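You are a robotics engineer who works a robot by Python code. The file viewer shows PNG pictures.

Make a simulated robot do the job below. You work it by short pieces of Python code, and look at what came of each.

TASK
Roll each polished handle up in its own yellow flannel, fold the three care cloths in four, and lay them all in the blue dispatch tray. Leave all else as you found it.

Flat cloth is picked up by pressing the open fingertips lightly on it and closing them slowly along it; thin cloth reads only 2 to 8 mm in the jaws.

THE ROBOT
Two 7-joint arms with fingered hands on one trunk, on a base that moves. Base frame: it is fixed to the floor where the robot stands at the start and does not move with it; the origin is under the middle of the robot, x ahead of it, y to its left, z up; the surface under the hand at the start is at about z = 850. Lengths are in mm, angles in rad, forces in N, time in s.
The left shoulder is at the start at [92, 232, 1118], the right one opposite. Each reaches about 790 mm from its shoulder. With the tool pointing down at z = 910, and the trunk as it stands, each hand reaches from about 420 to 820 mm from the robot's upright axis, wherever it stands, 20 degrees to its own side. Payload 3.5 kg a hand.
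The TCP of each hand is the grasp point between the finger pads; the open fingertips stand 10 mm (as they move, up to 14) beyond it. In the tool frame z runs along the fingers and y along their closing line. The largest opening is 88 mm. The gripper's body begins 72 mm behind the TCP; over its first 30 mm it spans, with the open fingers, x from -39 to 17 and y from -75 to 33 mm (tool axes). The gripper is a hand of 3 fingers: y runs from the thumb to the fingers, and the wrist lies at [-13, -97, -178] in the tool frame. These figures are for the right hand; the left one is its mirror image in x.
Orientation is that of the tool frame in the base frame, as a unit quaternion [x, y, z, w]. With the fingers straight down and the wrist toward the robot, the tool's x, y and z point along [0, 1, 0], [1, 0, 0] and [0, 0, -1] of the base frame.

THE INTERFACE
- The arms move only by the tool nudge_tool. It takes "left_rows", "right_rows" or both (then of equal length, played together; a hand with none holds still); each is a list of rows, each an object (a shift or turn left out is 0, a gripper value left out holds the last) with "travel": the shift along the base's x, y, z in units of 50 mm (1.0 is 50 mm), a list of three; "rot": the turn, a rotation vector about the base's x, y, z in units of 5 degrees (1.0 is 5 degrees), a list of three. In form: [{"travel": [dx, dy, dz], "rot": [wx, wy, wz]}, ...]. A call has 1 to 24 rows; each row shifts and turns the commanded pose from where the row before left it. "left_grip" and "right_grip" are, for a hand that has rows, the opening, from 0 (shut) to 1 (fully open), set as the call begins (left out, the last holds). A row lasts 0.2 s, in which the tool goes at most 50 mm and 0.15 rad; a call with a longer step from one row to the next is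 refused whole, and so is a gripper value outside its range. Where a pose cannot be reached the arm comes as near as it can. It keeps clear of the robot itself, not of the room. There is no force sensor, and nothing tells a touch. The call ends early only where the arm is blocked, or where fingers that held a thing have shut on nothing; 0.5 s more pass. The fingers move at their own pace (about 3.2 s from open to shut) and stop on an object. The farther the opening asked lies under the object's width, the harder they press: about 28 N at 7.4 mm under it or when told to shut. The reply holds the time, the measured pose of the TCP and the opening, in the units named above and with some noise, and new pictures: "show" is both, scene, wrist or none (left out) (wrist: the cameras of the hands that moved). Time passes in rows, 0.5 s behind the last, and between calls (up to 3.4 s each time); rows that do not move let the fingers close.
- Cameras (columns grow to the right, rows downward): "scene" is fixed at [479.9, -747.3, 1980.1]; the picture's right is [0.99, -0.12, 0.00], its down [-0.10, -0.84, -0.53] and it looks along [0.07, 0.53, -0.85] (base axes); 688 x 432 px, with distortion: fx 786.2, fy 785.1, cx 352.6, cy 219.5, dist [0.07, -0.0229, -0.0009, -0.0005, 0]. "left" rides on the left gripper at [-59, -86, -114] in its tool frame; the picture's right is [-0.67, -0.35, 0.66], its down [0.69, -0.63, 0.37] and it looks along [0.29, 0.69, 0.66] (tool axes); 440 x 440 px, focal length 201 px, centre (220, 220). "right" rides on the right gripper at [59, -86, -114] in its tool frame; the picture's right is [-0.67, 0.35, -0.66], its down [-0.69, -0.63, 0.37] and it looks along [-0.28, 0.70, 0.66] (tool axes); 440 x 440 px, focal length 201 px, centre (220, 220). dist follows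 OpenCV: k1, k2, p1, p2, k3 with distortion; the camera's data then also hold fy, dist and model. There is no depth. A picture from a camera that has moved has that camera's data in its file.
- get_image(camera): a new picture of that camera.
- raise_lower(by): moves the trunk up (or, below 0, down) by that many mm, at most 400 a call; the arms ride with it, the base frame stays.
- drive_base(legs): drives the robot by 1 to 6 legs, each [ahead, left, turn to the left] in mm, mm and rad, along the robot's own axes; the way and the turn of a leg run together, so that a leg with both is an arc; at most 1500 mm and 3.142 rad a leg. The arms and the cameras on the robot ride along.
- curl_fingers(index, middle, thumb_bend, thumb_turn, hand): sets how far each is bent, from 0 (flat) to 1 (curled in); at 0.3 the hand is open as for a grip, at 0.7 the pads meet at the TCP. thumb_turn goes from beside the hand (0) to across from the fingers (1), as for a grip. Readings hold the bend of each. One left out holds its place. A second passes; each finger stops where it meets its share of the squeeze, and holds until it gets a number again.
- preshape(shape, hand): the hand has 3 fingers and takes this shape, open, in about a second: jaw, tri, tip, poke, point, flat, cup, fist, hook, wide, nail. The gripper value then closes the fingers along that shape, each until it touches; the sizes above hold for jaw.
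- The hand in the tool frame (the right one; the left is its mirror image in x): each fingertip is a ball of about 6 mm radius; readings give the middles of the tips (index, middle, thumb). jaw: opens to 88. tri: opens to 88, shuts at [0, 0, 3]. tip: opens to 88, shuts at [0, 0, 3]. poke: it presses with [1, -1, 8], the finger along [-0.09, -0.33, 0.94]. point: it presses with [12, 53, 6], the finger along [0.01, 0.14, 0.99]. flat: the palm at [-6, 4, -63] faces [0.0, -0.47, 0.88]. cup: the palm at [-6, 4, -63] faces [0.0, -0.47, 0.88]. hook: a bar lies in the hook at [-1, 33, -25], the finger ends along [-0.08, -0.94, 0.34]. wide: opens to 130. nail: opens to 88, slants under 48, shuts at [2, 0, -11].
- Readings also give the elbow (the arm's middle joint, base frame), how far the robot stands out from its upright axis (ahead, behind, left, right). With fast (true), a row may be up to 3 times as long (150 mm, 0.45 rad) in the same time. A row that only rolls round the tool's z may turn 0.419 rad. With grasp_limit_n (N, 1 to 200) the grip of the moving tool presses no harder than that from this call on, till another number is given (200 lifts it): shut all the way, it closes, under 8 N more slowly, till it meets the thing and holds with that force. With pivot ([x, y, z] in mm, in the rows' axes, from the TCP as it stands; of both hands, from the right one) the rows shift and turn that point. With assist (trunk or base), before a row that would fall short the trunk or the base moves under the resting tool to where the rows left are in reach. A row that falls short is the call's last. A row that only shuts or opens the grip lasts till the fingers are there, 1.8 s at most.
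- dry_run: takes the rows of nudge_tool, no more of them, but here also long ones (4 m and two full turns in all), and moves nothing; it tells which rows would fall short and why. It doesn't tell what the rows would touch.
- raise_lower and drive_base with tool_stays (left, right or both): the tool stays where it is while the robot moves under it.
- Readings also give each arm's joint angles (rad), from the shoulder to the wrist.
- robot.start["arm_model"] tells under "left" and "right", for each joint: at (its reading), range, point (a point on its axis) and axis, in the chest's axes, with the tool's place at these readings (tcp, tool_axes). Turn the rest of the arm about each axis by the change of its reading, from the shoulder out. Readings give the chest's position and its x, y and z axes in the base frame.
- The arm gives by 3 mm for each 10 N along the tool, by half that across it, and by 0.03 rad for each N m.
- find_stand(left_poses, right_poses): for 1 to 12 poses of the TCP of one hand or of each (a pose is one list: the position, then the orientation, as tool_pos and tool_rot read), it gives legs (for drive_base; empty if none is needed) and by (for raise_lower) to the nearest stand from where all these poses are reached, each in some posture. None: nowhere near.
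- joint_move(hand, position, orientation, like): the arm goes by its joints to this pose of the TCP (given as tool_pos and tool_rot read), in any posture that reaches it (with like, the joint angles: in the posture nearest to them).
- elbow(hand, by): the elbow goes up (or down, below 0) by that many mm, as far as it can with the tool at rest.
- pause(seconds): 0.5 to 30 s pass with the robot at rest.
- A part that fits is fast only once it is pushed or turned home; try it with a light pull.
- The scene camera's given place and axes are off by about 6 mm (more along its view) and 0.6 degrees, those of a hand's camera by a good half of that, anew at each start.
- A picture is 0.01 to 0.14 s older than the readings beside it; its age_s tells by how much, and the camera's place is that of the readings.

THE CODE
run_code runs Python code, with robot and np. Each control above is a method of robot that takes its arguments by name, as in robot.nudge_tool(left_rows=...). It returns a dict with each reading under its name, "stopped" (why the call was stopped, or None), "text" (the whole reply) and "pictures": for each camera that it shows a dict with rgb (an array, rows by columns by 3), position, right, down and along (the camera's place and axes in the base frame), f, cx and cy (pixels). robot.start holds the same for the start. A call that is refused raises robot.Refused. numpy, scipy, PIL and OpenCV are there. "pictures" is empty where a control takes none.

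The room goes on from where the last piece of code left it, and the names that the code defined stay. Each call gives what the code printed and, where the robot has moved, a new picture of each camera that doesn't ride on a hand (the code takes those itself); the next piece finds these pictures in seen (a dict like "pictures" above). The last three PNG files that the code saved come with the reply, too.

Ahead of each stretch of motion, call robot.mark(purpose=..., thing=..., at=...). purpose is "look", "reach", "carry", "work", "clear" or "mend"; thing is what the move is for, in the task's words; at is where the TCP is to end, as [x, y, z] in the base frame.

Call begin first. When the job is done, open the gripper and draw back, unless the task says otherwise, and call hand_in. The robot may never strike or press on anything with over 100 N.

Request:
begin()

```text
The code runs in /workdir/runs/start0.
time_s: 0.0
left_tool_pos: [437.4, 61.1, 1018.9]
left_tool_rot: [0.707, 0.707, -0.001, -0.001]
left_finger_gap: 87.5
left_shape: jaw
left_bend: [0.3, 0.3, 0.3, 0.97]
left_fingertips: [[-4.9, 49.0, 2.1], [8.7, 50.5, 2.9], [0.0, -50.0, 1.5]]
left_joint angles: [2.002, 0.986, -1.347, 2.262, 1.874, -1.862, 2.332]
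left_elbow: [343.0, 361.0, 1226.0]
right_tool_pos: [444.3, -343.6, 951.9]
right_tool_rot: [0.708, 0.706, -0.001, -0.001]
right_finger_gap: 87.6
right_shape: jaw
right_bend: [0.3, 0.3, 0.3, 0.97]
right_fingertips: [[4.9, 49.9, 2.4], [-8.8, 49.8, 3.6], [0.4, -50.2, 1.0]]
right_joint angles: [0.117, 1.953, 0.04, 2.276, 1.541, -1.005, 1.272]
right_elbow: [119.0, -518.0, 1204.0]
trunk travel left (down, up): [-181.0, 273.0]
robot x, y, heading: [-3.4, 1.3, 0.003]
stands out: [510.0, 230.0, 420.0, 600.0]
chest position: [32.6, -1.1, 1101.5]
chest axes: [[0.98, 0.0002, -0.1992], [0.0, 1.0, 0.001], [0.1992, -0.001, 0.98]]
at 0 s; pictures: scene
```

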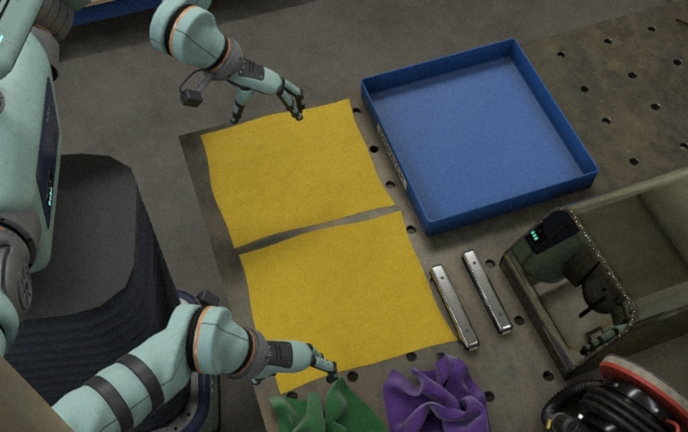

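```python
from PIL import Image
import json
print(robot.start.keys())
print(robot.start['text'] if 'text' in robot.start else '')
print(json.dumps(robot.start['arm_model'],default=str))
P={}
for c in ['scene','left','right']:
    r=robot.get_image(camera=c)
    p=r['pictures'][c]; P[c]=p
    print(c,{k:v for k,v in p.items() if k!='rgb'})
    im=Image.fromarray(p['rgb']); im=im.resize((im.width*2,im.height*2),Image.LANCZOS); im.save(c+'.png')
```

```text
dict_keys(['stopped', 'text', 'time_s', 'left_tool_pos', 'left_tool_rot', 'left_finger_gap', 'left_shape', 'left_bend', 'left_fingertips', 'left_joint angles', 'left_elbow', 'right_tool_pos', 'right_tool_rot', 'right_finger_gap', 'right_shape', 'right_bend', 'right_fingertips', 'right_joint angles', 'right_elbow', 'trunk travel left (down, up)', 'robot x, y, heading', 'stands out', 'chest position', 'chest axes', 'pictures', 'arm_model'])
time_s: 0.0
left_tool_pos: [437.4, 61.1, 1018.9]
left_tool_rot: [0.707, 0.707, -0.001, -0.001]
left_finger_gap: 87.5
left_shape: jaw
left_bend: [0.3, 0.3, 0.3, 0.97]
left_fingertips: [[-4.9, 49.0, 2.1], [8.7, 50.5, 2.9], [0.0, -50.0, 1.5]]
left_joint angles: [2.002, 0.986, -1.347, 2.262, 1.874, -1.862, 2.332]
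left_elbow: [343.0, 361.0, 1226.0]
right_tool_pos: [444.3, -343.6, 951.9]
right_tool_rot: [0.708, 0.706, -0.001, -0.001]
right_finger_gap: 87.6
right_shape: jaw
right_bend: [0.3, 0.3, 0.3, 0.97]
right_fingertips: [[4.9, 49.9, 2.4], [-8.8, 49.8, 3.6], [0.4, -50.2, 1.0]]
right_joint angles: [0.117, 1.953, 0.04, 2.276, 1.541, -1.005, 1.272]
right_elbow: [119.0, -518.0, 1204.0]
trunk travel left (down, up): [-181.0, 273.0]
robot x, y, heading: [-3.4, 1.3, 0.003]
stands out: [510.0, 230.0, 420.0, 600.0]
chest position: [32.6, -1.1, 1101.5]
chest axes: [[0.98, 0.0002, -0.1992], [0.0, 1.0, 0.001], [0.1992, -0.001, 0.98]]
{"left": {"at": [2.00119, 0.98611, -1.34722, 2.26107, 1.87448, -1.86227, 2.33246], "range": [[-1.15192, 2.96706], [-0.40143, 2.56563], [-2.56563, 2.56563], [0.03491, 2.51327], [-2.86234, 2.86234], [-2.86234, 2.86234], [-3.00197, 3.00197]], "point": [[36.5, 174.1, 0.5], [54.5, 233.2, 27.5], [117.9, 279.3, 72.4], [279.4, 362.1, 183.5], [295.7, 267.6, 185.0], [279.0, 76.1, 156.2], [320.3, 76.0, 119.8]], "axis": [[0.0007, -0.9556, -0.2946], [-0.42, -0.2676, 0.8672], [-0.7017, -0.5102, -0.4973], [0.5371, 0.0798, -0.8397], [0.0859, 0.9852, 0.1485], [-0.7895, 0.5976, -0.1399], [-0.75, 0.0009, 0.6614]], "slides": [false, false, false, false, false, false, false], "tcp": [409.7, 63.2, 1.5], "tool_axes": [[0.0001, 1.0, -0.0013], [0.9796, 0.0001, 0.2009], [0.2009, -0.0013, -0.9796]]}, "right": {"at": [0.11764, 1.95337, 0.03962, 2.27626, 1.54182, -1.00531, 1.27304], "range": [[-1.15192, 2.96706], [-0.40143, 2.56563], [-2.56563, 2.56563], [0.03491, 2.51327], [-2.86234, 2.86234], [-2.86234, 2.86234], [-3.00197, 3.00197]], "point": [[36.4, -171.9, 0.9], [38.8, -239.3, 1.1], [37.8, -323.1, 34.8], [64.0, -517.1, 118.0], [151.6, -478.2, 117.4], [299.1, -354.0, 92.7], [340.4, -354.1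, 56.3]], "axis": [[-0.0011, -0.9551, 0.2964], [-0.9928, -0.0346, -0.115], [-0.011, -0.9275, 0.3736], [-0.1588, 0.3705, 0.9151], [0.7587, 0.6389, -0.127], [0.9223, -0.2547, 0.2906], [0.7501, -0.0018, -0.6613]], "slides": [false, false, false, false, false, false, false], "tcp": [429.8, -341.7, -62.0], "tool_axes": [[0.0012, 1.0, -0.0014], [0.9796, -0.0009, 0.2011], [0.2011, -0.0016, -0.9796]]}}
scene {'position': array([ 479.9, -747.3, 1980.1]), 'right': array([ 0.9925, -0.1221,  0.    ]), 'down': array([-0.1034, -0.8401, -0.5325]), 'along': array([ 0.065 ,  0.5285, -0.8464]), 'f': 786.2, 'cx': 352.6, 'cy': 219.5, 'fy': 785.1, 'dist': array([ 0.07  , -0.0229, -0.0009, -0.0005,  0.    ]), 'model': 'radial', 'age_s': 0.104}
left {'position': array([ 352.5,    1.6, 1132.1]), 'right': array([-0.3505, -0.6692, -0.6552]), 'down': array([-0.6297,  0.6862, -0.364 ]), 'along': array([ 0.6933,  0.285 , -0.6619]), 'f': 201.1, 'cx': 220.0, 'cy': 220.0, 'age_s': 0.12}
right {'position': array([ 359.5, -283.8, 1065.5]), 'right': array([ 0.3486, -0.6707,  0.6546]), 'down': array([-0.6315, -0.6842, -0.3648]), 'along': array([ 0.6926, -0.2862, -0.6621]), 'f': 201.1, 'cx': 220.0, 'cy': 220.0, 'age_s': 0.116}
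at 0 s; pictures: scene.png, left.png, right.png
```

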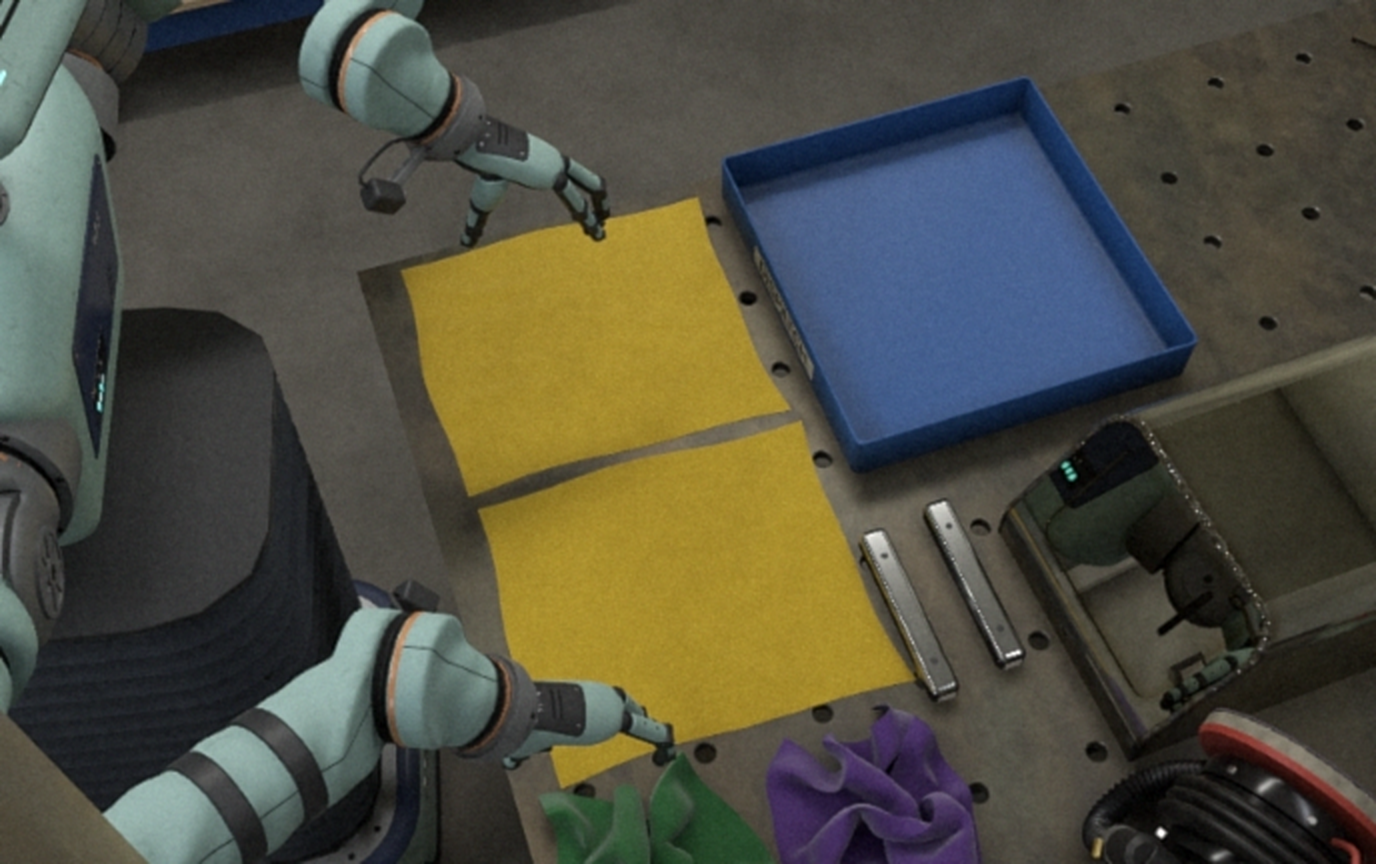

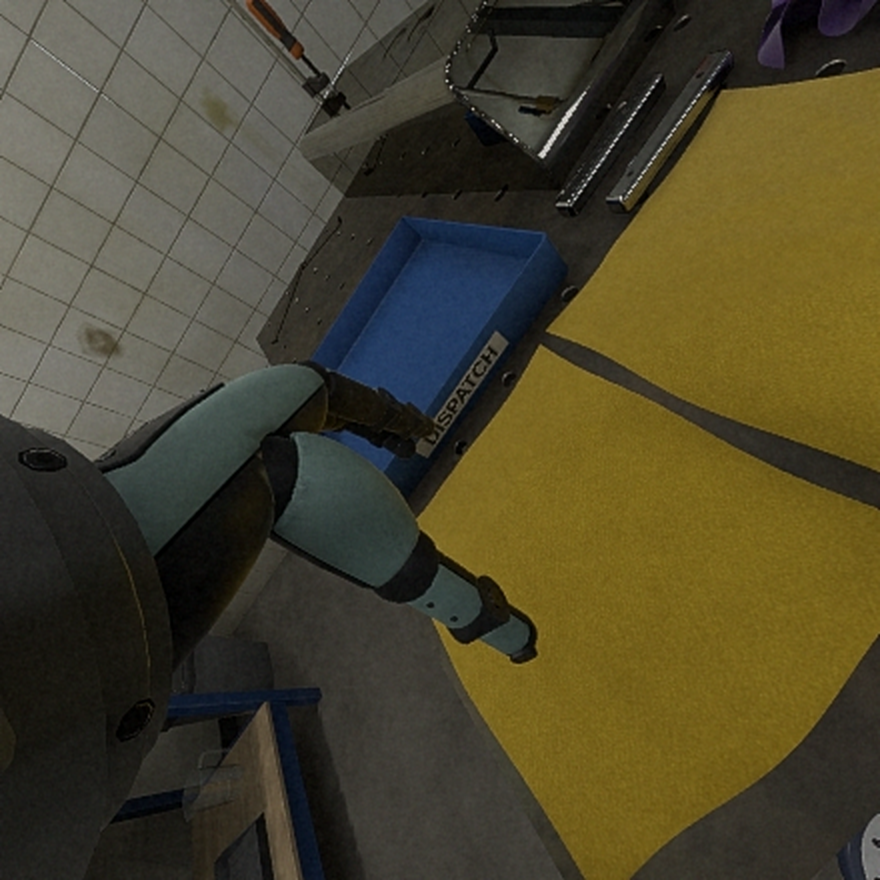

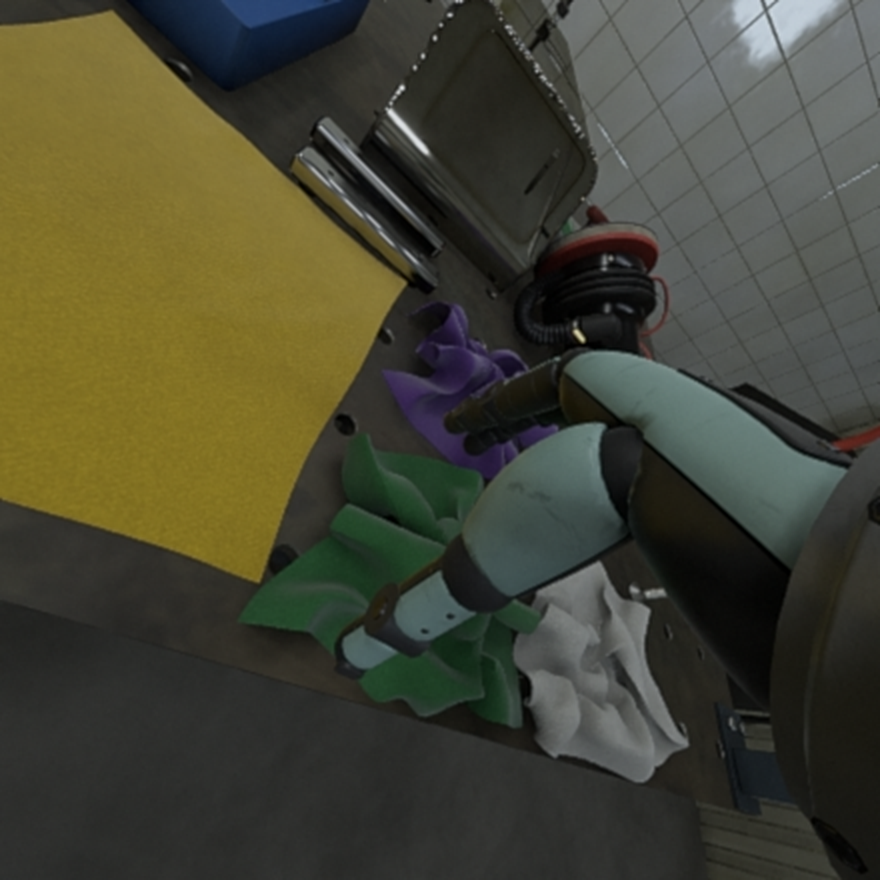

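```python
import cv2
from scipy.spatial.transform import Rotation as Rot
np.set_printoptions(precision=1,suppress=True)
def ray(p,u,v):
    if 'dist' in p and p['dist'] is not None:
        K=np.array([[p['f'],0,p['cx']],[0,p.get('fy',p['f']),p['cy']],[0,0,1]])
        x,y=cv2.undistortPoints(np.array([[[u,v]]],float),K,np.array(p['dist'],float))[0,0]
    else:
        x=(u-p['cx'])/p['f'];y=(v-p['cy'])/p['f']
    d=x*np.array(p['right'])+y*np.array(p['down'])+np.array(p['along'])
    return np.array(p['position'],float),d/np.linalg.norm(d)
def unp(p,u,v,z=850):
    o,d=ray(p,u,v); return o+d*(z-o[2])/d[2]
def proj(p,X):
    X=np.atleast_2d(np.array(X,float))-np.array(p['position'])
    c=np.stack([X@np.array(p['right']),X@np.array(p['down']),X@np.array(p['along'])],-1)
    x=c[...,0]/c[...,2];y=c[...,1]/c[...,2]
    if 'dist' in p and p['dist'] is not None:
        k1,k2,p1,p2,k3=p['dist'];r2=x*x+y*y
        f=1+k1*r2+k2*r2*r2+k3*r2**3
        x,y=x*f+2*p1*x*y+p2*(r2+2*x*x),y*f+p1*(r2+2*y*y)+2*p2*x*y
    uv=np.stack([x*p['f']+p['cx'],y*p.get('fy',p['f'])+p['cy']],-1)
    uv[c[...,2]<=1]=-1000
    return uv
def tri(obs):
    A=np.zeros((3,3));b=np.zeros(3)
    for p,u,v in obs:
        o,d=ray(p,u,v);M=np.eye(3)-np.outer(d,d);A+=M;b+=M@o
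    X=np.linalg.solve(A,b)
    return X,[float(np.linalg.norm(np.cross(X-ray(p,u,v)[0],ray(p,u,v)[1]))) for p,u,v in obs]
def ortho(p,x0,x1,y0,y1,z=850,s=1.5,grid=50,gain=1.0,name=None):
    # up = +x, left = +y
    xs=np.arange(x1,x0,-1/s);ys=np.arange(y1,y0,-1/s)
    XX,YY=np.meshgrid(xs,ys,indexing='ij')
    uv=proj(p,np.stack([XX,YY,np.full_like(XX,z)],-1)).astype(np.float32)
    im=cv2.remap(p['rgb'],uv[...,0],uv[...,1],cv2.INTER_CUBIC)
    im=np.clip(255*((im/255.)**(1/gain)),0,255).astype(np.uint8)
    if grid:
        ov=im.copy()
        for x in range(int(np.ceil(x0/grid))*grid,int(x1),grid):
            r=int((x1-x)*s);cv2.line(ov,(0,r),(im.shape[1],r),(255,255,255),1)
        for y in range(int(np.ceil(y0/grid))*grid,int(y1),grid):
            c=int((y1-y)*s);cv2.line(ov,(c,0),(c,im.shape[0]),(255,255,255),1)
        im=cv2.addWeighted(im,0.8,ov,0.2,0)
        for x in range(int(np.ceil(x0/grid))*grid,int(x1),grid):
            r=int((x1-x)*s);cv2.putText(im,str(x),(2,r-2),0,0.4,(0,255,255),1)
        for y in range(int(np.ceil(y0/grid))*grid,int(y1),grid):
            c=int((y1-y)*s);cv2.putText(im,str(y),(c+2,12),0,0.4,(0,255,255),1)
    if name: Image.fromarray(im).save(name)
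    return im
ortho(P['scene'],250,1100,-550,350,s=1.2,gain=1.3,name='a.png')
ortho(P['right'],250,1000,-950,50,s=1.2,gain=1.5,name='b.png')
ortho(P['left'],250,1100,-550,350,s=1.2,gain=1.5,name='c.png')
S,L,R=P['scene'],P['left'],P['right']
for nm,o in dict(f1_fr=[(S,790/2,411/2),(L,541/2,345/2)],f2_fl=[(S,802/2,421/2),(L,547/2,331/2),(R,113/2,11/2)],f2_fr=[(S,915/2,681/2),(L,720/2,90/2),(R,407/2,280/2)],f2_nr=[(S,561/2,787/2),(R,259/2,583/2)],tray_top_nr=[(S,857/2,444/2),(L,545/2,233/2),(R,240/2,28/2)],tray_fr=[(S,1196/2,341/2),(L,404/2,217/2)],green=[(S,540/2,796/2),(R,239/2,622/2)]).items():
    print(nm,*tri(o))
```

```text
f1_fr [644.2 -16.9 844. ] [1.5414581690366422, 1.5414581690366531]
f2_fl [648.2 -27.9 850.1] [5.950356358903971, 1.0467197431778554, 6.503309173520107]
f2_fr [ 703.4 -273.5  848.5] [6.654013665403931, 1.4376446276823835, 5.609813483370043]
f2_nr [ 422.8 -330.1  844.4] [0.03642166001058024, 0.036421660010576624]
tray_top_nr [683.  -84.6 897.5] [5.990056349335398, 3.4967417677781345, 7.075006144406125]
tray_fr [987.3 -20.6 893.6] [1.6172492223129058, 1.6172492223132324]
green [ 405.7 -334.2  840.7] [0.9556845125131136, 0.9556845125130683]
at 0 s; pictures: a.png, b.png, c.png
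```

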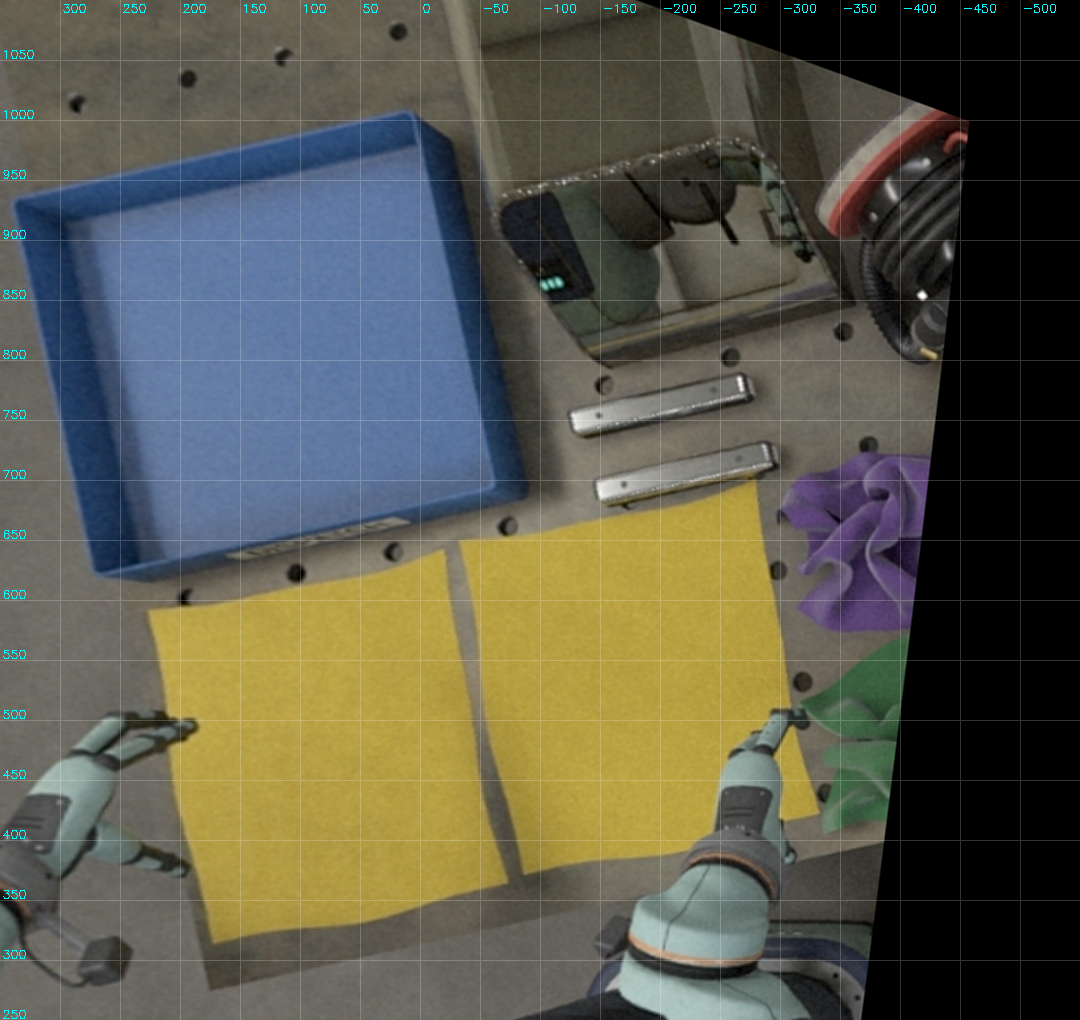

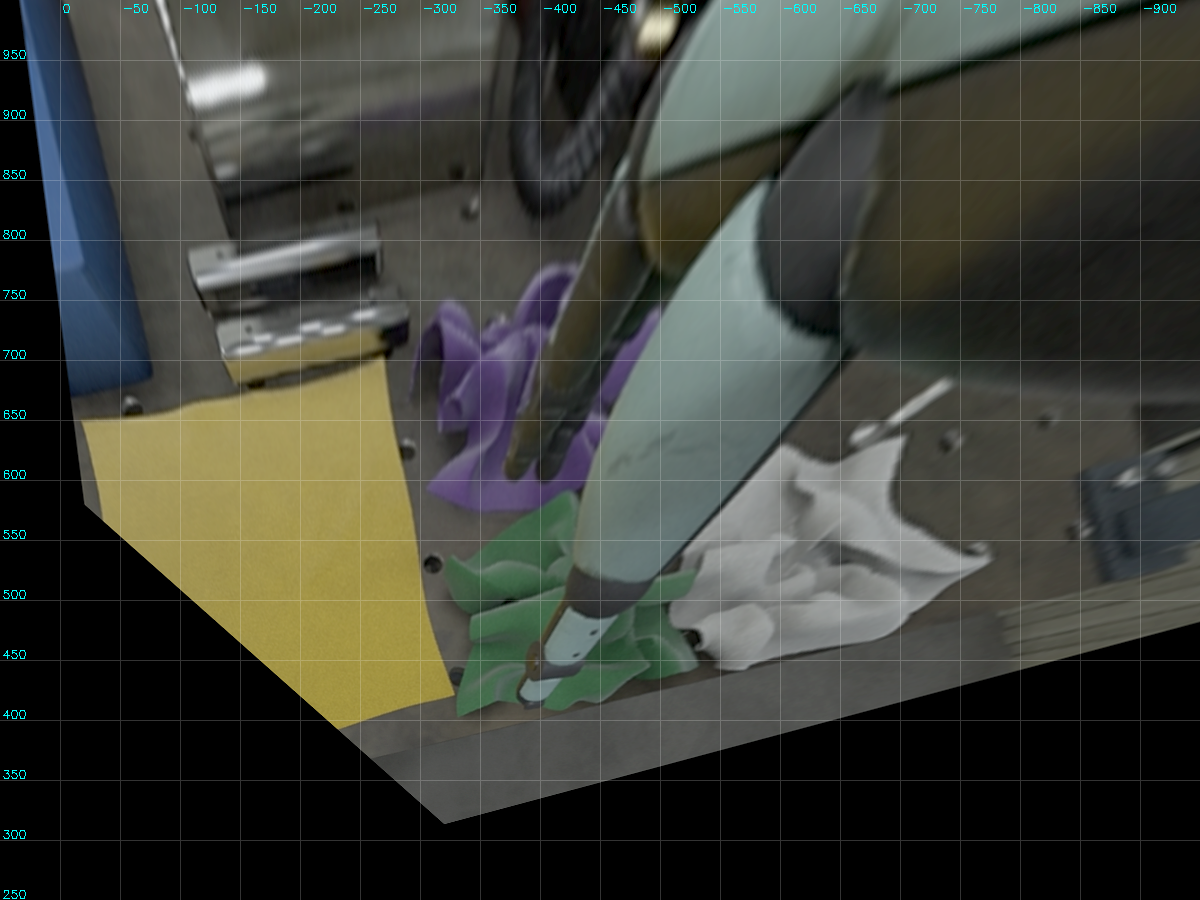

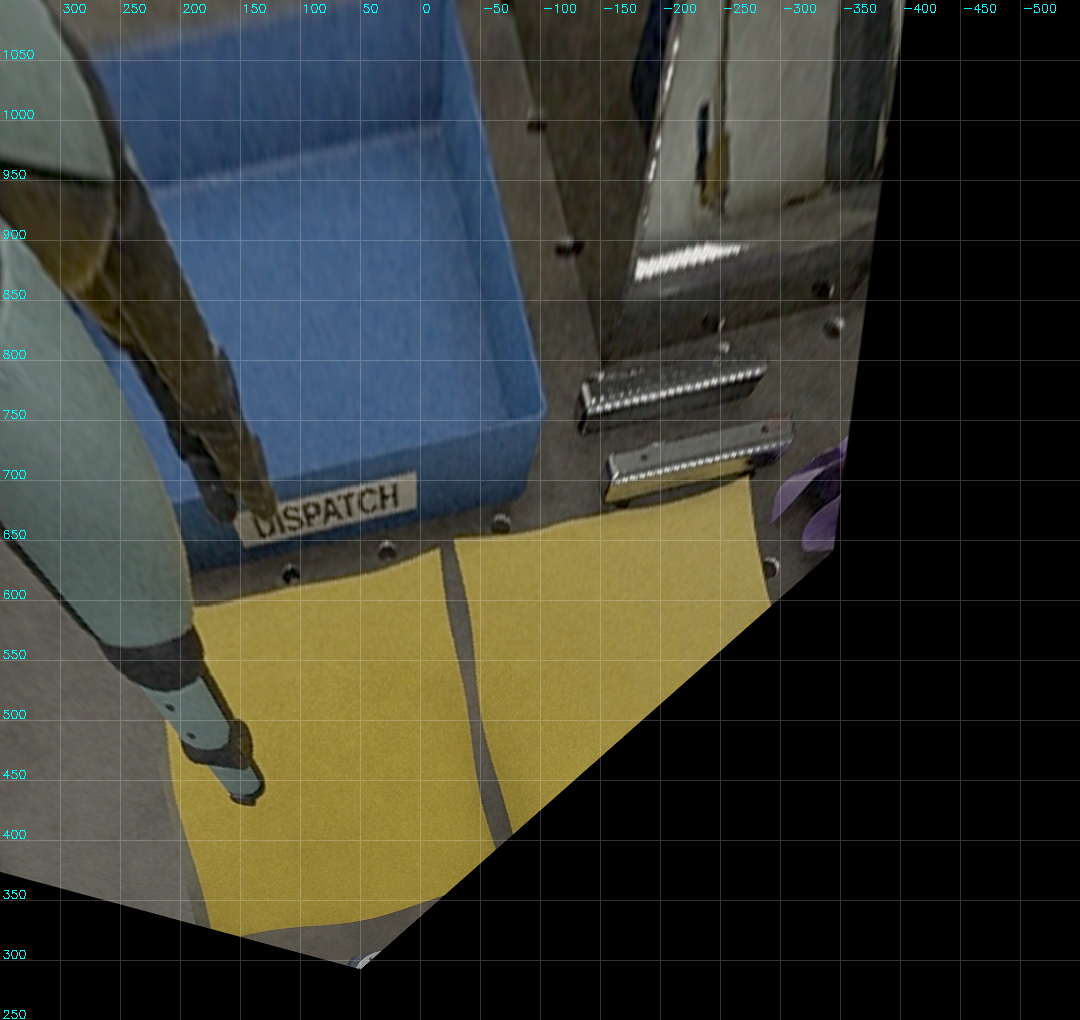

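```python
def avg(c,n=6):
    ps=[robot.get_image(camera=c)['pictures'][c] for i in range(n)]
    p=dict(ps[-1]); p['rgb']=np.mean([q['rgb'].astype(float) for q in ps],0).round().astype(np.uint8)
    for k in ['position','right','down','along']:
        p[k]=np.mean([q[k] for q in ps],0)
    return p
def crop(p,u0,u1,v0,v1,s=6,gain=1.4,name=None,step=10):
    im=p['rgb'][v0:v1,u0:u1]
    im=np.clip(255*((im/255.)**(1/gain)),0,255).astype(np.uint8)
    im=cv2.resize(im,None,fx=s,fy=s,interpolation=cv2.INTER_CUBIC)
    for u in range(int(np.ceil(u0/step))*step,u1,step):
        c=int((u-u0+.5)*s);cv2.line(im,(c,0),(c,6),(0,255,255),1);cv2.putText(im,str(u),(c-10,18),0,0.35,(0,255,255),1)
    for v in range(int(np.ceil(v0/step))*step,v1,step):
        c=int((v-v0+.5)*s);cv2.line(im,(0,c),(6,c),(0,255,255),1);cv2.putText(im,str(v),(8,c+4),0,0.35,(0,255,255),1)
    if name: Image.fromarray(im).save(name)
    return im
S=avg('scene');L=avg('left');R=avg('right')
S0,L0,R0=S,L,R
crop(S,410,530,235,365,8,name='a.png');crop(L,265,385,10,120,8,name='b.png');crop(R,130,240,45,160,8,name='c.png')
```

```text
at 0 s; pictures: a.png, b.png, c.png
```

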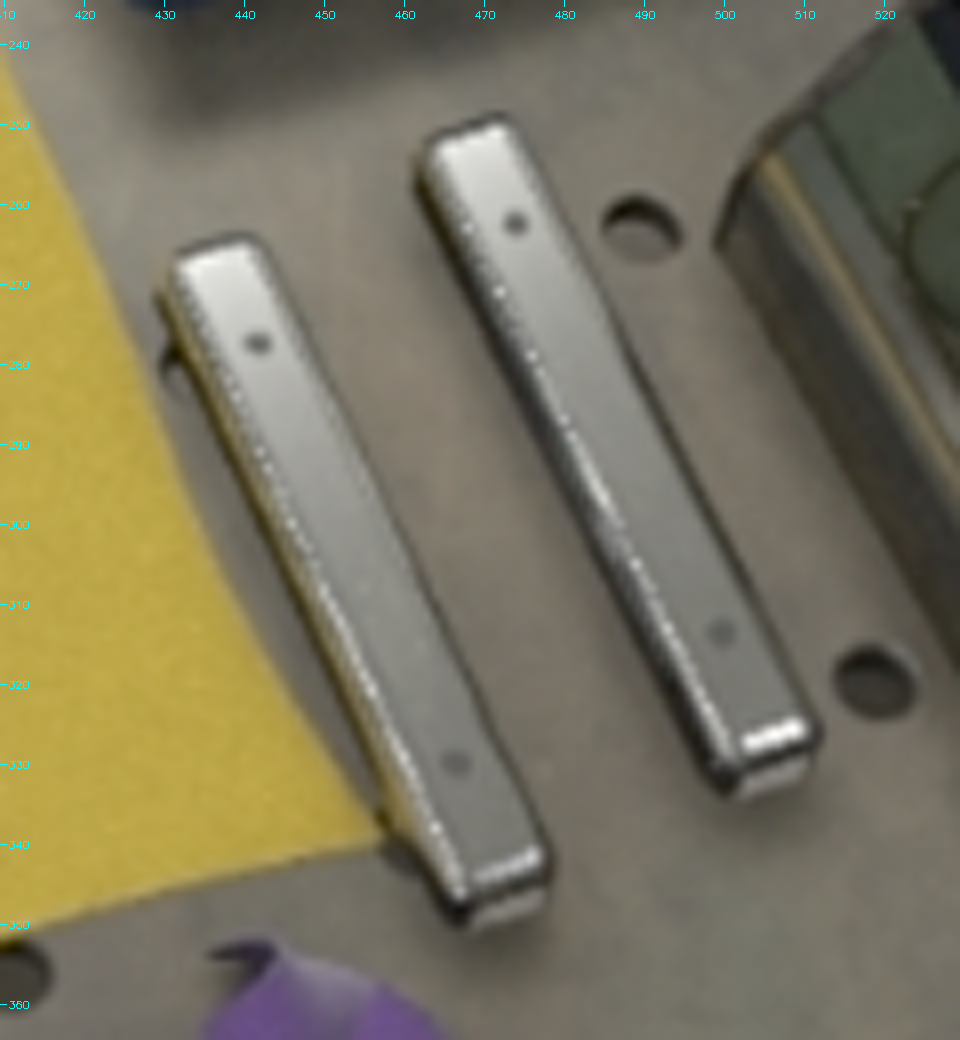

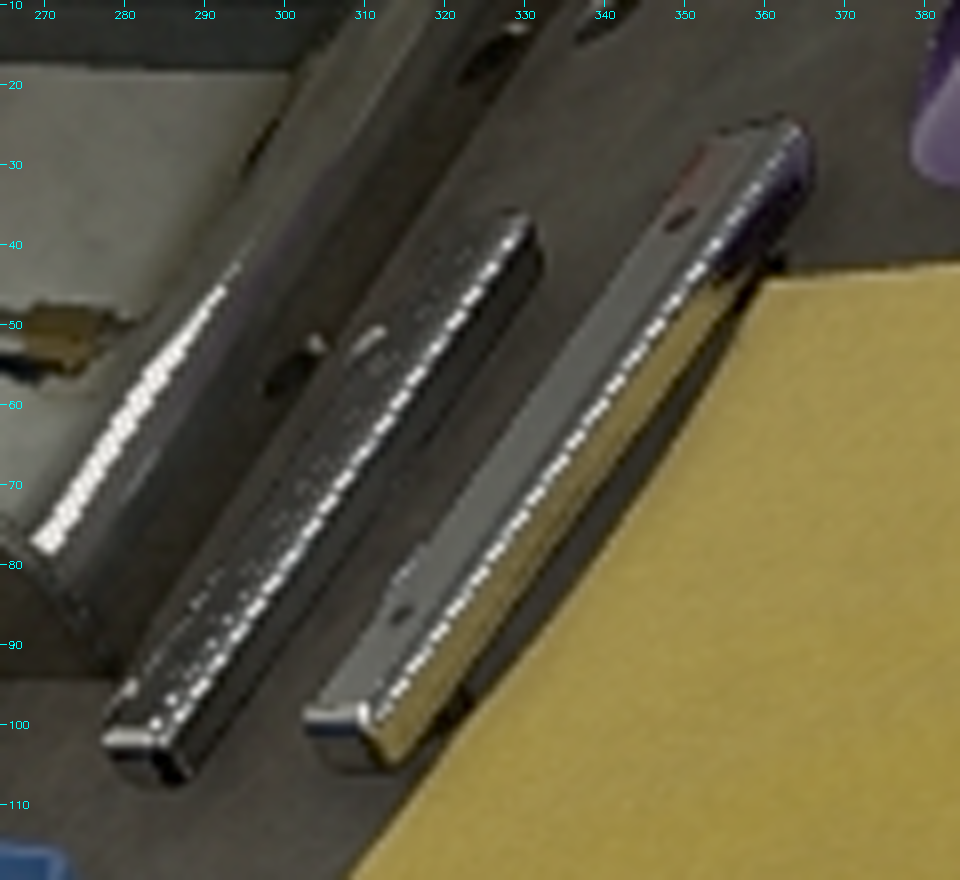

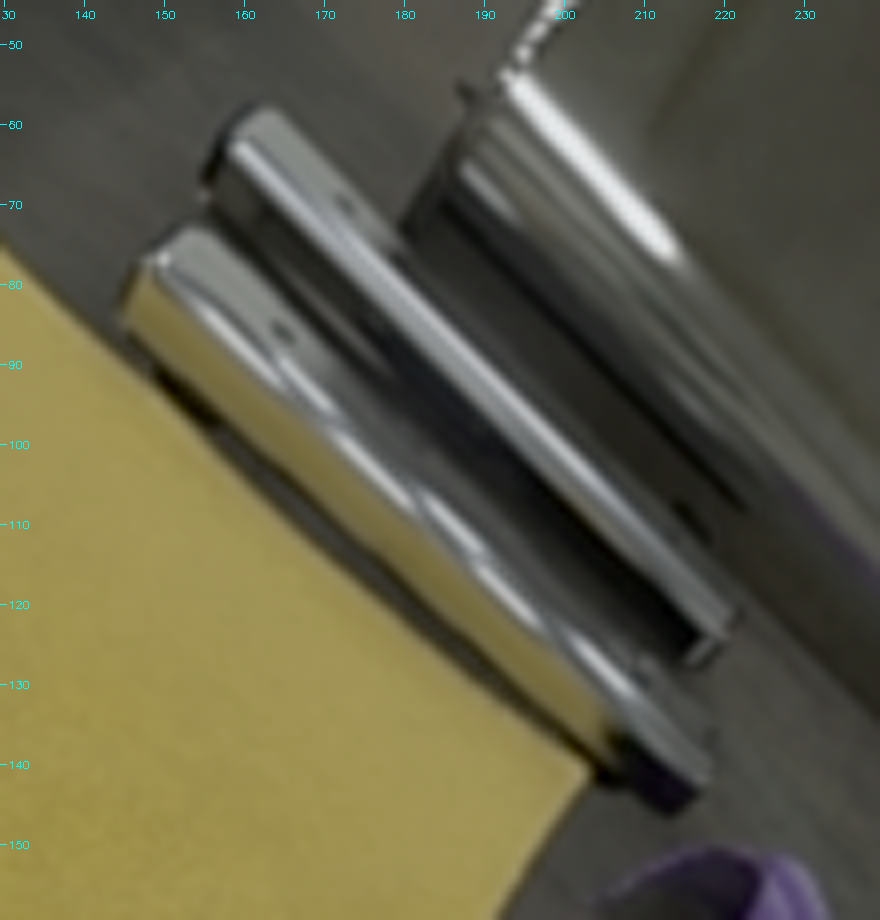

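```python
def refine_hole(p,u,v,r=7):
    g=p['rgb'].astype(float).mean(2)
    u0,v0=int(round(u)),int(round(v))
    w=g[v0-r:v0+r+1,u0-r:u0+r+1]
    bg=np.median(np.concatenate([w[0],w[-1],w[:,0],w[:,-1]]))
    m=np.abs(w-bg)>0.25*bg
    ys,xs=np.nonzero(m)
    return (u0-r+(xs.min()+xs.max())/2, v0-r+(ys.min()+ys.max())/2)
crop(S,330,560,90,300,4,name='a.png',gain=1.5,step=20);crop(S,270,600,300,432,4,name='b.png',gain=1.5,step=20)
a=crop(L,200,440,0,240,4,gain=1.8,step=20);b=crop(R,60,300,20,300,4,gain=1.8,step=20)
o=np.zeros((1120,1920,3),np.uint8);o[:960,:960]=a;o[:,960:]=b;Image.fromarray(o).save('c.png')
```

```text
at 0 s; pictures: a.png, b.png, c.png
```

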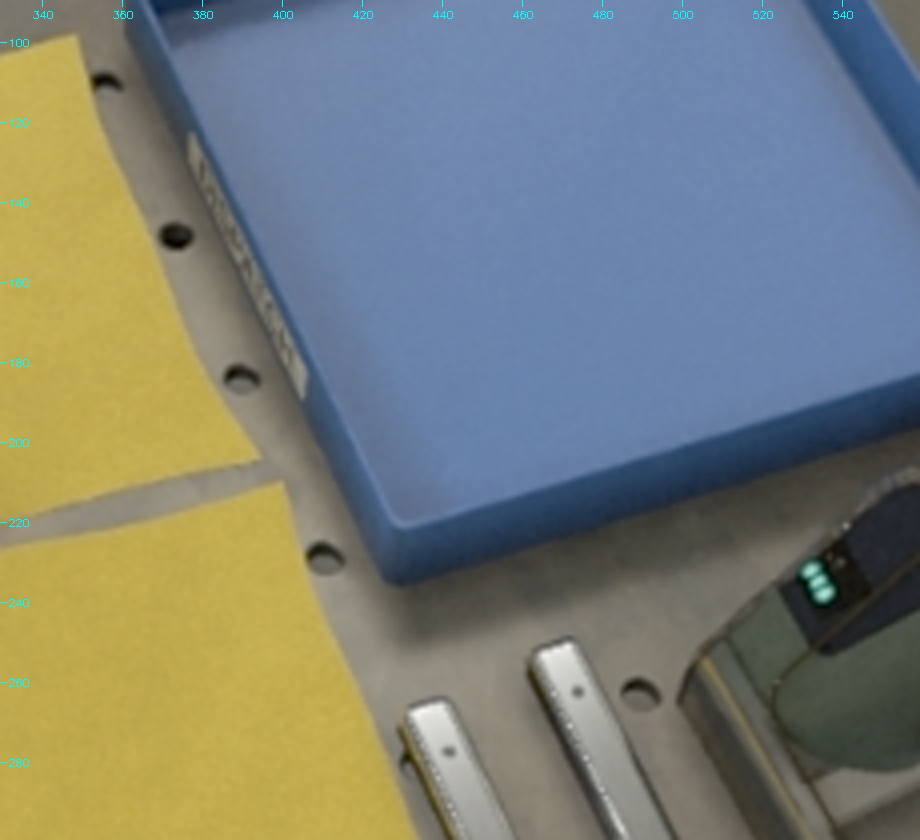

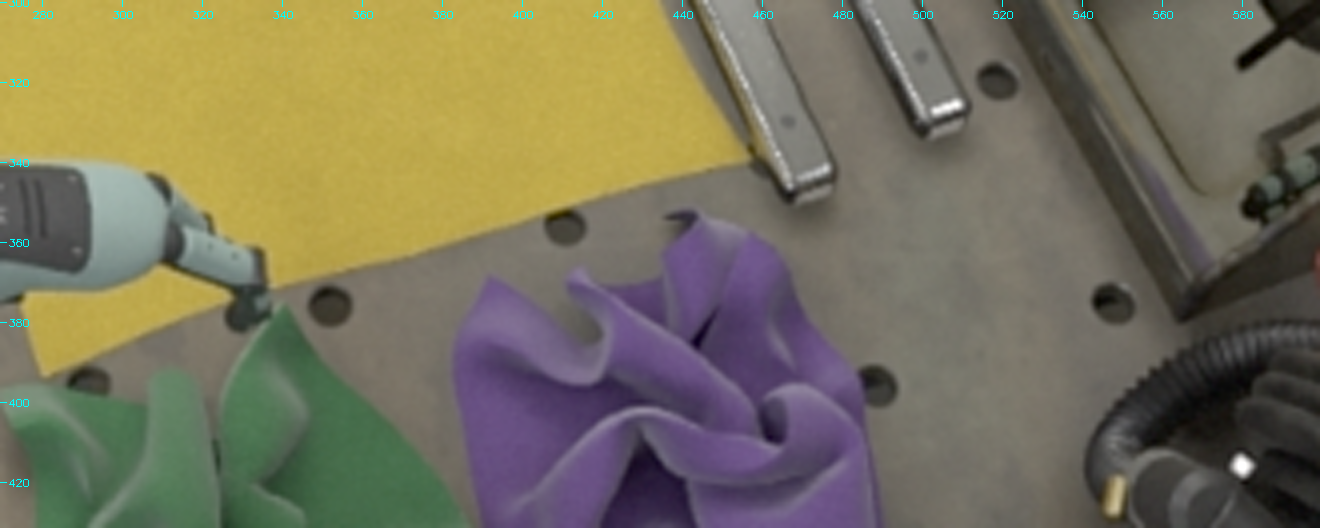

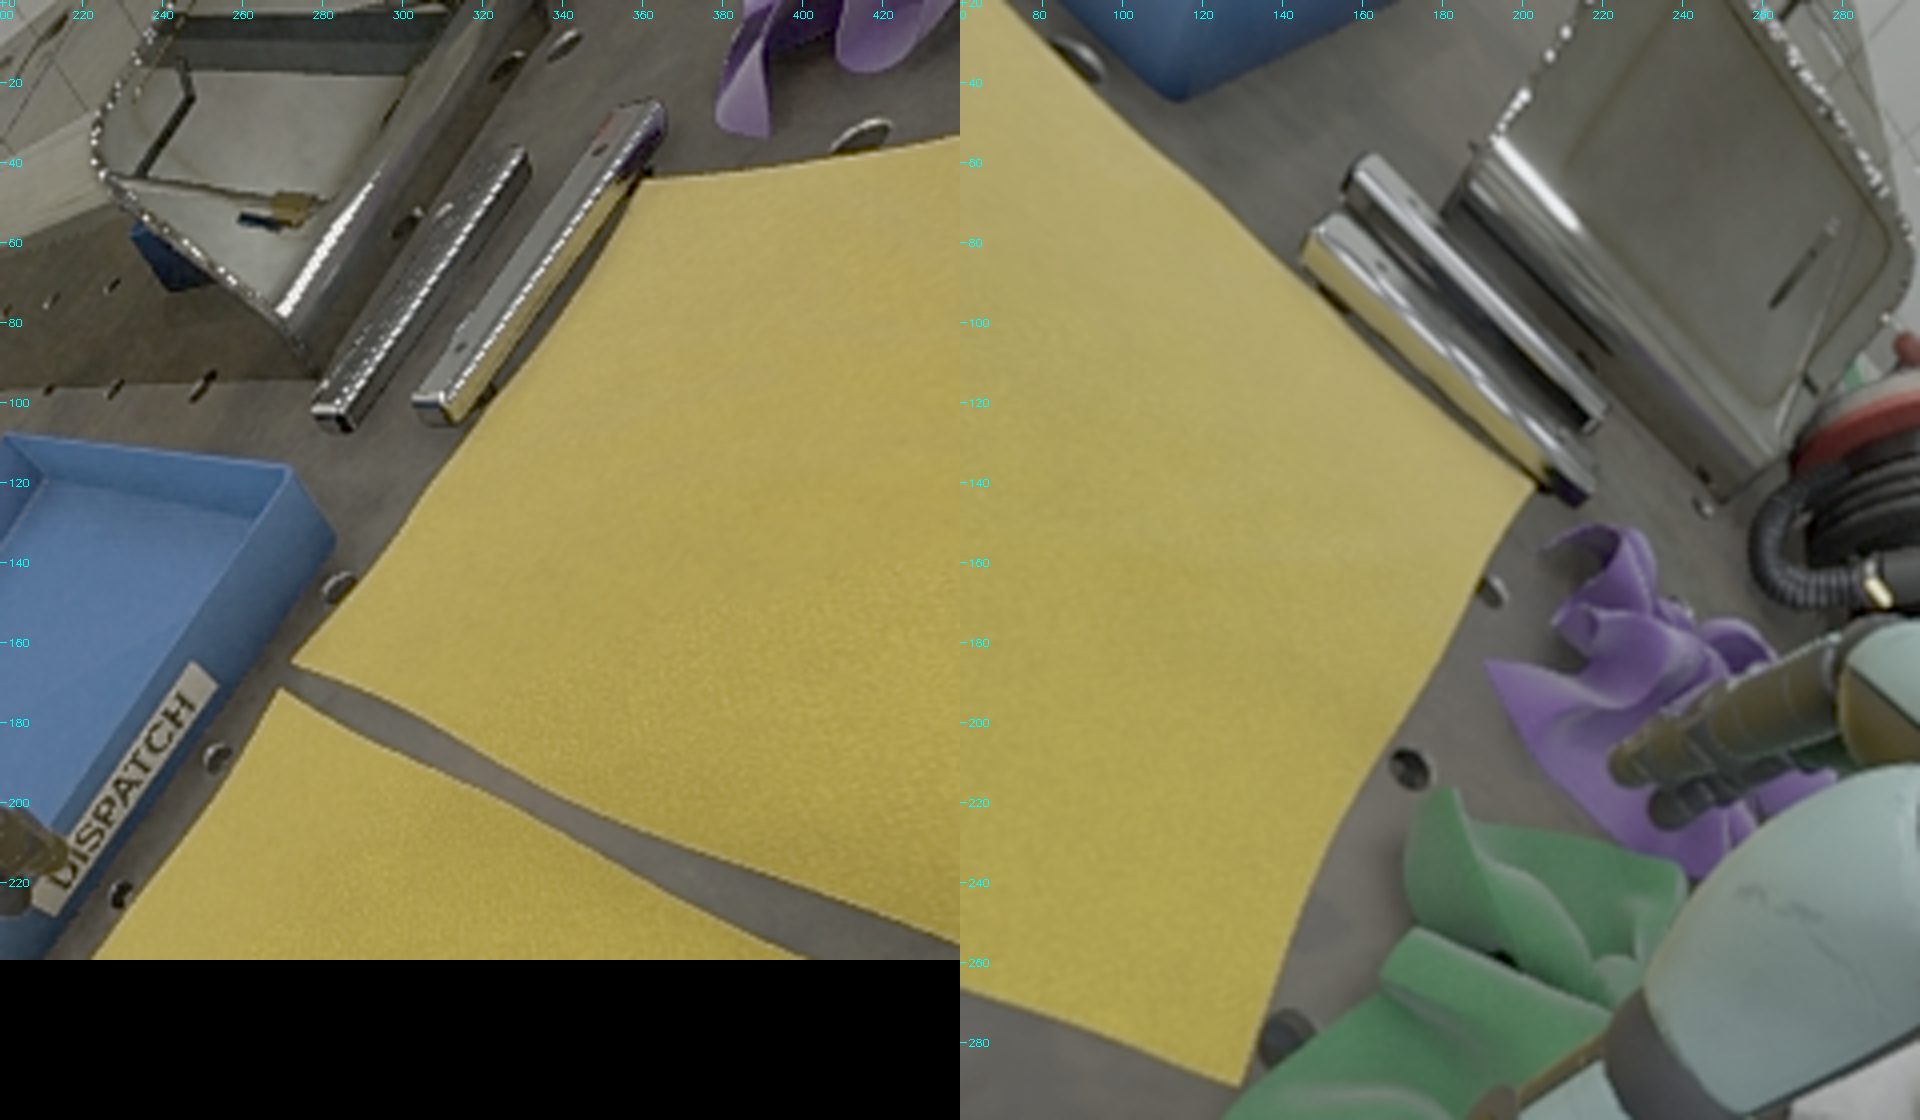

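```python
from scipy.optimize import least_squares
obs={'H1':dict(S=(373.5,148.5),L=(230,223)),'H2':dict(S=(390,184),L=(253.75,189.25)),'H3':dict(S=(410.75,228.75),L=(284.25,146.5),R=(89,34.5)),
'H4':dict(S=(410.75,356.25),L=(414.75,33.5),R=(192,167.25)),'H5':dict(S=(352.25,375.75),R=(172.25,211.75)),'H6':dict(S=(291.5,395.75),R=(141.25,279)),
'H7':dict(S=(547.75,375.25),L=(340.75,10.5),R=(245.25,146.5)),
'f1_fr':dict(S=(395,204.75),L=(269.5,171)),'f2_fl':dict(S=(400.25,209.75),L=(272.25,165)),'f2_fr':dict(S=(458.7,339.5),L=(360,44.5),R=(203.75,141)),'f2_nr':dict(S=(280.25,394),R=(129.75,291.25)),
'tray':dict(S=(428.5,221),L=(272,116)),'pc':dict(S=(391.75,368),R=(190.5,184.5)),
'h1a':dict(S=(441.7,277.3),L=(314.6,86.3),R=(164.9,85.7)),'h1b':dict(S=(466.5,329.8),L=(349.4,36.9),R=(209.5,128)),'h2a':dict(S=(473.9,262.3),R=(172.5,69.7))}
cams=dict(S=S0,L=L0,R=R0)
def adj(p,d):
    q=dict(p);M=np.array([p['right'],p['down'],p['along']]).T
    M=M@Rot.from_rotvec(d[3:]).as_matrix()
    q['position']=np.array(p['position'])+np.array([p['right'],p['down'],p['along']]).T@d[:3]
    q['right'],q['down'],q['along']=M.T
    return q
names=list(obs)
X0=np.array([tri([(cams[c],*uv) for c,uv in obs[n].items()])[0] for n in names])
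def res(x):
    cs={c:adj(cams[c],x[6*i:6*i+6]) for i,c in enumerate('SLR')}
    zt=x[18];X=x[19:].reshape(-1,3);r=[]
    for n,Xi in zip(names,X):
        for c,uv in obs[n].items(): r+=list((proj(cs[c],Xi)[0]-uv)/0.5)
        if n[0]=='H': r.append((Xi[2]-zt)/0.3)
    r+=list(x[0:3]/[4,4,6])+list(x[3:6]/0.007)+list(x[6:9]/2.2)+list(x[9:12]/0.004)+list(x[12:15]/2.2)+list(x[15:18]/0.004)
    r.append((zt-850)/5)
    return np.array(r)
sol=least_squares(res,np.concatenate([np.zeros(18),[850],X0.ravel()]),x_scale='jac')
x=sol.x;print(sol.cost,len(sol.fun));DC={'scene':x[0:6],'left':x[6:12],'right':x[12:18]}
for k,d in DC.items(): print(k,d[:3],np.degrees(d[3:]).round(2).tolist())
print('table',x[18])
for n,Xi in zip(names,x[19:].reshape(-1,3)): print(n,Xi)
print(np.sqrt(np.diag(np.linalg.inv(sol.jac.T@sol.jac)))[:19])
```

```text
8.595843767353708 102
scene [-0.7 -2.8  3.4] [0.08, -0.11, -0.42]
left [-0.6  2.  -2.4] [0.01, 0.05, 0.1]
right [1.4 0.2 3.5] [-0.19, 0.08, 0.06]
table 850.8737429432107
H1 [618.7 108.8 850.9]
H2 [637.4  29.1 850.9]
H3 [659.2 -66.1 850.9]
H4 [ 624.3 -291.4  850.9]
H5 [ 531.2 -312.9  850.8]
H6 [ 438.9 -333.1  850.9]
H7 [ 823.2 -344.6  850.9]
f1_fr [639.7 -15.6 852.5]
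f2_fl [647.  -26.8 851.9]
f2_fr [ 701.7 -273.   850.6]
f2_nr [ 422.2 -330.1  854.9]
tray [682.  -85.  902.3]
pc [ 592.3 -307.5  851.6]
h1a [ 690.9 -172.9  870.6]
h1b [ 712.4 -266.1  870.8]
h2a [ 747.4 -151.2  869.9]
[3.5 3.5 5.3 0.  0.  0.  1.8 1.8 1.7 0.  0.  0.  1.7 1.7 1.7 0.  0.  0.
 2.3]
at 0 s; pictures: none, as the robot has not moved
```

```python
import time
TH=np.radians(12.8);ZT=850.5
RT=Rot.from_euler('z',TH).as_matrix()
def B(u,v,h=0): return RT@np.array([u,v,0.])+[0,0,ZT+h]
def T(X): 
    q=RT.T@np.array(X,float); return np.array([q[0],q[1],q[2]-ZT])
RD=Rot.from_matrix(np.array([[0,1,0],[1,0,0],[0,0,-1.]]))
def ori(yaw=0,pitch=0,roll=0):
    # yaw about z (bench frame), pitch + = fingers point away along the closing line, roll + = fingers point to the left
    return Rot.from_euler('z',TH+np.radians(yaw))*Rot.from_euler('y',-pitch,degrees=True)*Rot.from_euler('x',roll,degrees=True)*RD
def cam(c,n=3):
    return adj(avg(c,n),DC[c])
def uvh(p,u,v,h=0): return T(unp(p,u,v,ZT+h))
def top(p,u0=290,u1=700,v0=-480,v1=130,h=0,s=1.8,grid=50,gain=1.3,name=None,marks=()):
    us=np.arange(u1,u0,-1/s);vs=np.arange(v1,v0,-1/s)
    UU,VV=np.meshgrid(us,vs,indexing='ij')
    X=np.stack([UU,VV,np.zeros_like(UU)],-1)@RT.T+[0,0,ZT+h]
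    uv=proj(p,X).astype(np.float32)
    im=cv2.remap(p['rgb'],uv[...,0],uv[...,1],cv2.INTER_CUBIC)
    im=np.clip(255*((im/255.)**(1/gain)),0,255).astype(np.uint8)
    if grid:
        ov=im.copy()
        gu=range(int(np.ceil(u0/grid))*grid,int(u1),grid);gv=range(int(np.ceil(v0/grid))*grid,int(v1),grid)
        for x in gu: r=int((u1-x)*s);cv2.line(ov,(0,r),(im.shape[1],r),(255,255,255),1)
        for y in gv: c=int((v1-y)*s);cv2.line(ov,(c,0),(c,im.shape[0]),(255,255,255),1)
        im=cv2.addWeighted(im,0.82,ov,0.18,0)
        for x in gu: r=int((u1-x)*s);cv2.putText(im,str(x),(2,r-2),0,0.4,(0,255,255),1)
        for y in gv: c=int((v1-y)*s);cv2.putText(im,str(y),(c+2,12),0,0.4,(0,255,255),1)
    for m in marks: cv2.circle(im,(int((v1-m[1])*s),int((u1-m[0])*s)),4,(255,0,0),1)
    if name: Image.fromarray(im).save(name)
    return im
CMD={h:[np.array(robot.start[h+'_tool_pos'],float),Rot.from_quat(robot.start[h+'_tool_rot'])] for h in ['left','right']}
def rows_of(h,poses):
    p,r=CMD[h];out=[]
    for q,s in poses:
        out.append({'travel':((np.array(q)-p)/50).tolist(),'rot':((s*r.inv()).as_rotvec()/np.radians(5)).tolist()});p,r=np.array(q),s
    return out
def dry(l=None,r=None):
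    kw={}
    if l: kw['left_rows']=rows_of('left',l)
    if r: kw['right_rows']=rows_of('right',r)
    return robot.dry_run(**kw)['text']
S=adj(S0,DC['scene'])
top(S,280,1020,-520,160,s=1.5,name='a.png')
print(dry(l=[(B(420,-28,60),ori(0,0)),(B(420,-28,15),ori(0,15)),(B(420,-28,15),ori(0,-50)),(B(355,-28,10),ori(0,0))]))
print(dry(r=[(B(420,-295,60),ori(0,0)),(B(420,-295,15),ori(0,15)),(B(420,-295,15),ori(0,-50)),(B(355,-295,10),ori(0,0))]))
print(dry(r=[(B(642,-370,60),ori(0,0)),(B(642,-370,12),ori(0,0)),(B(703,-360,12),ori(0,0)),(B(420,-28,60),ori(0,0))]))
```

```text
left hand would fall short: row 2, 3, 4 (row 2: joint 7 at its end (1 is at the shoulder); short by 24.0 mm and 0.14 rad; another posture of the arm reaches the last pose; with assist the robot looks for a place from which the rows are in reach)
left fingertips at the last pose, as now bent (base frame): [[400.0, 58.0, 860.0], [398.0, 72.0, 859.0], [303.0, 41.0, 861.0]]
every row is in reach
right fingertips at the last pose, as now bent (base frame): [[456.0, -193.0, 861.0], [460.0, -207.0, 860.0], [360.0, -220.0, 862.0]]
every row is in reach
right fingertips at the last pose, as now bent (base frame): [[460.0, 82.0, 911.0], [464.0, 68.0, 910.0], [365.0, 55.0, 912.0]]
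at 0 s; pictures: scene, a.png
```

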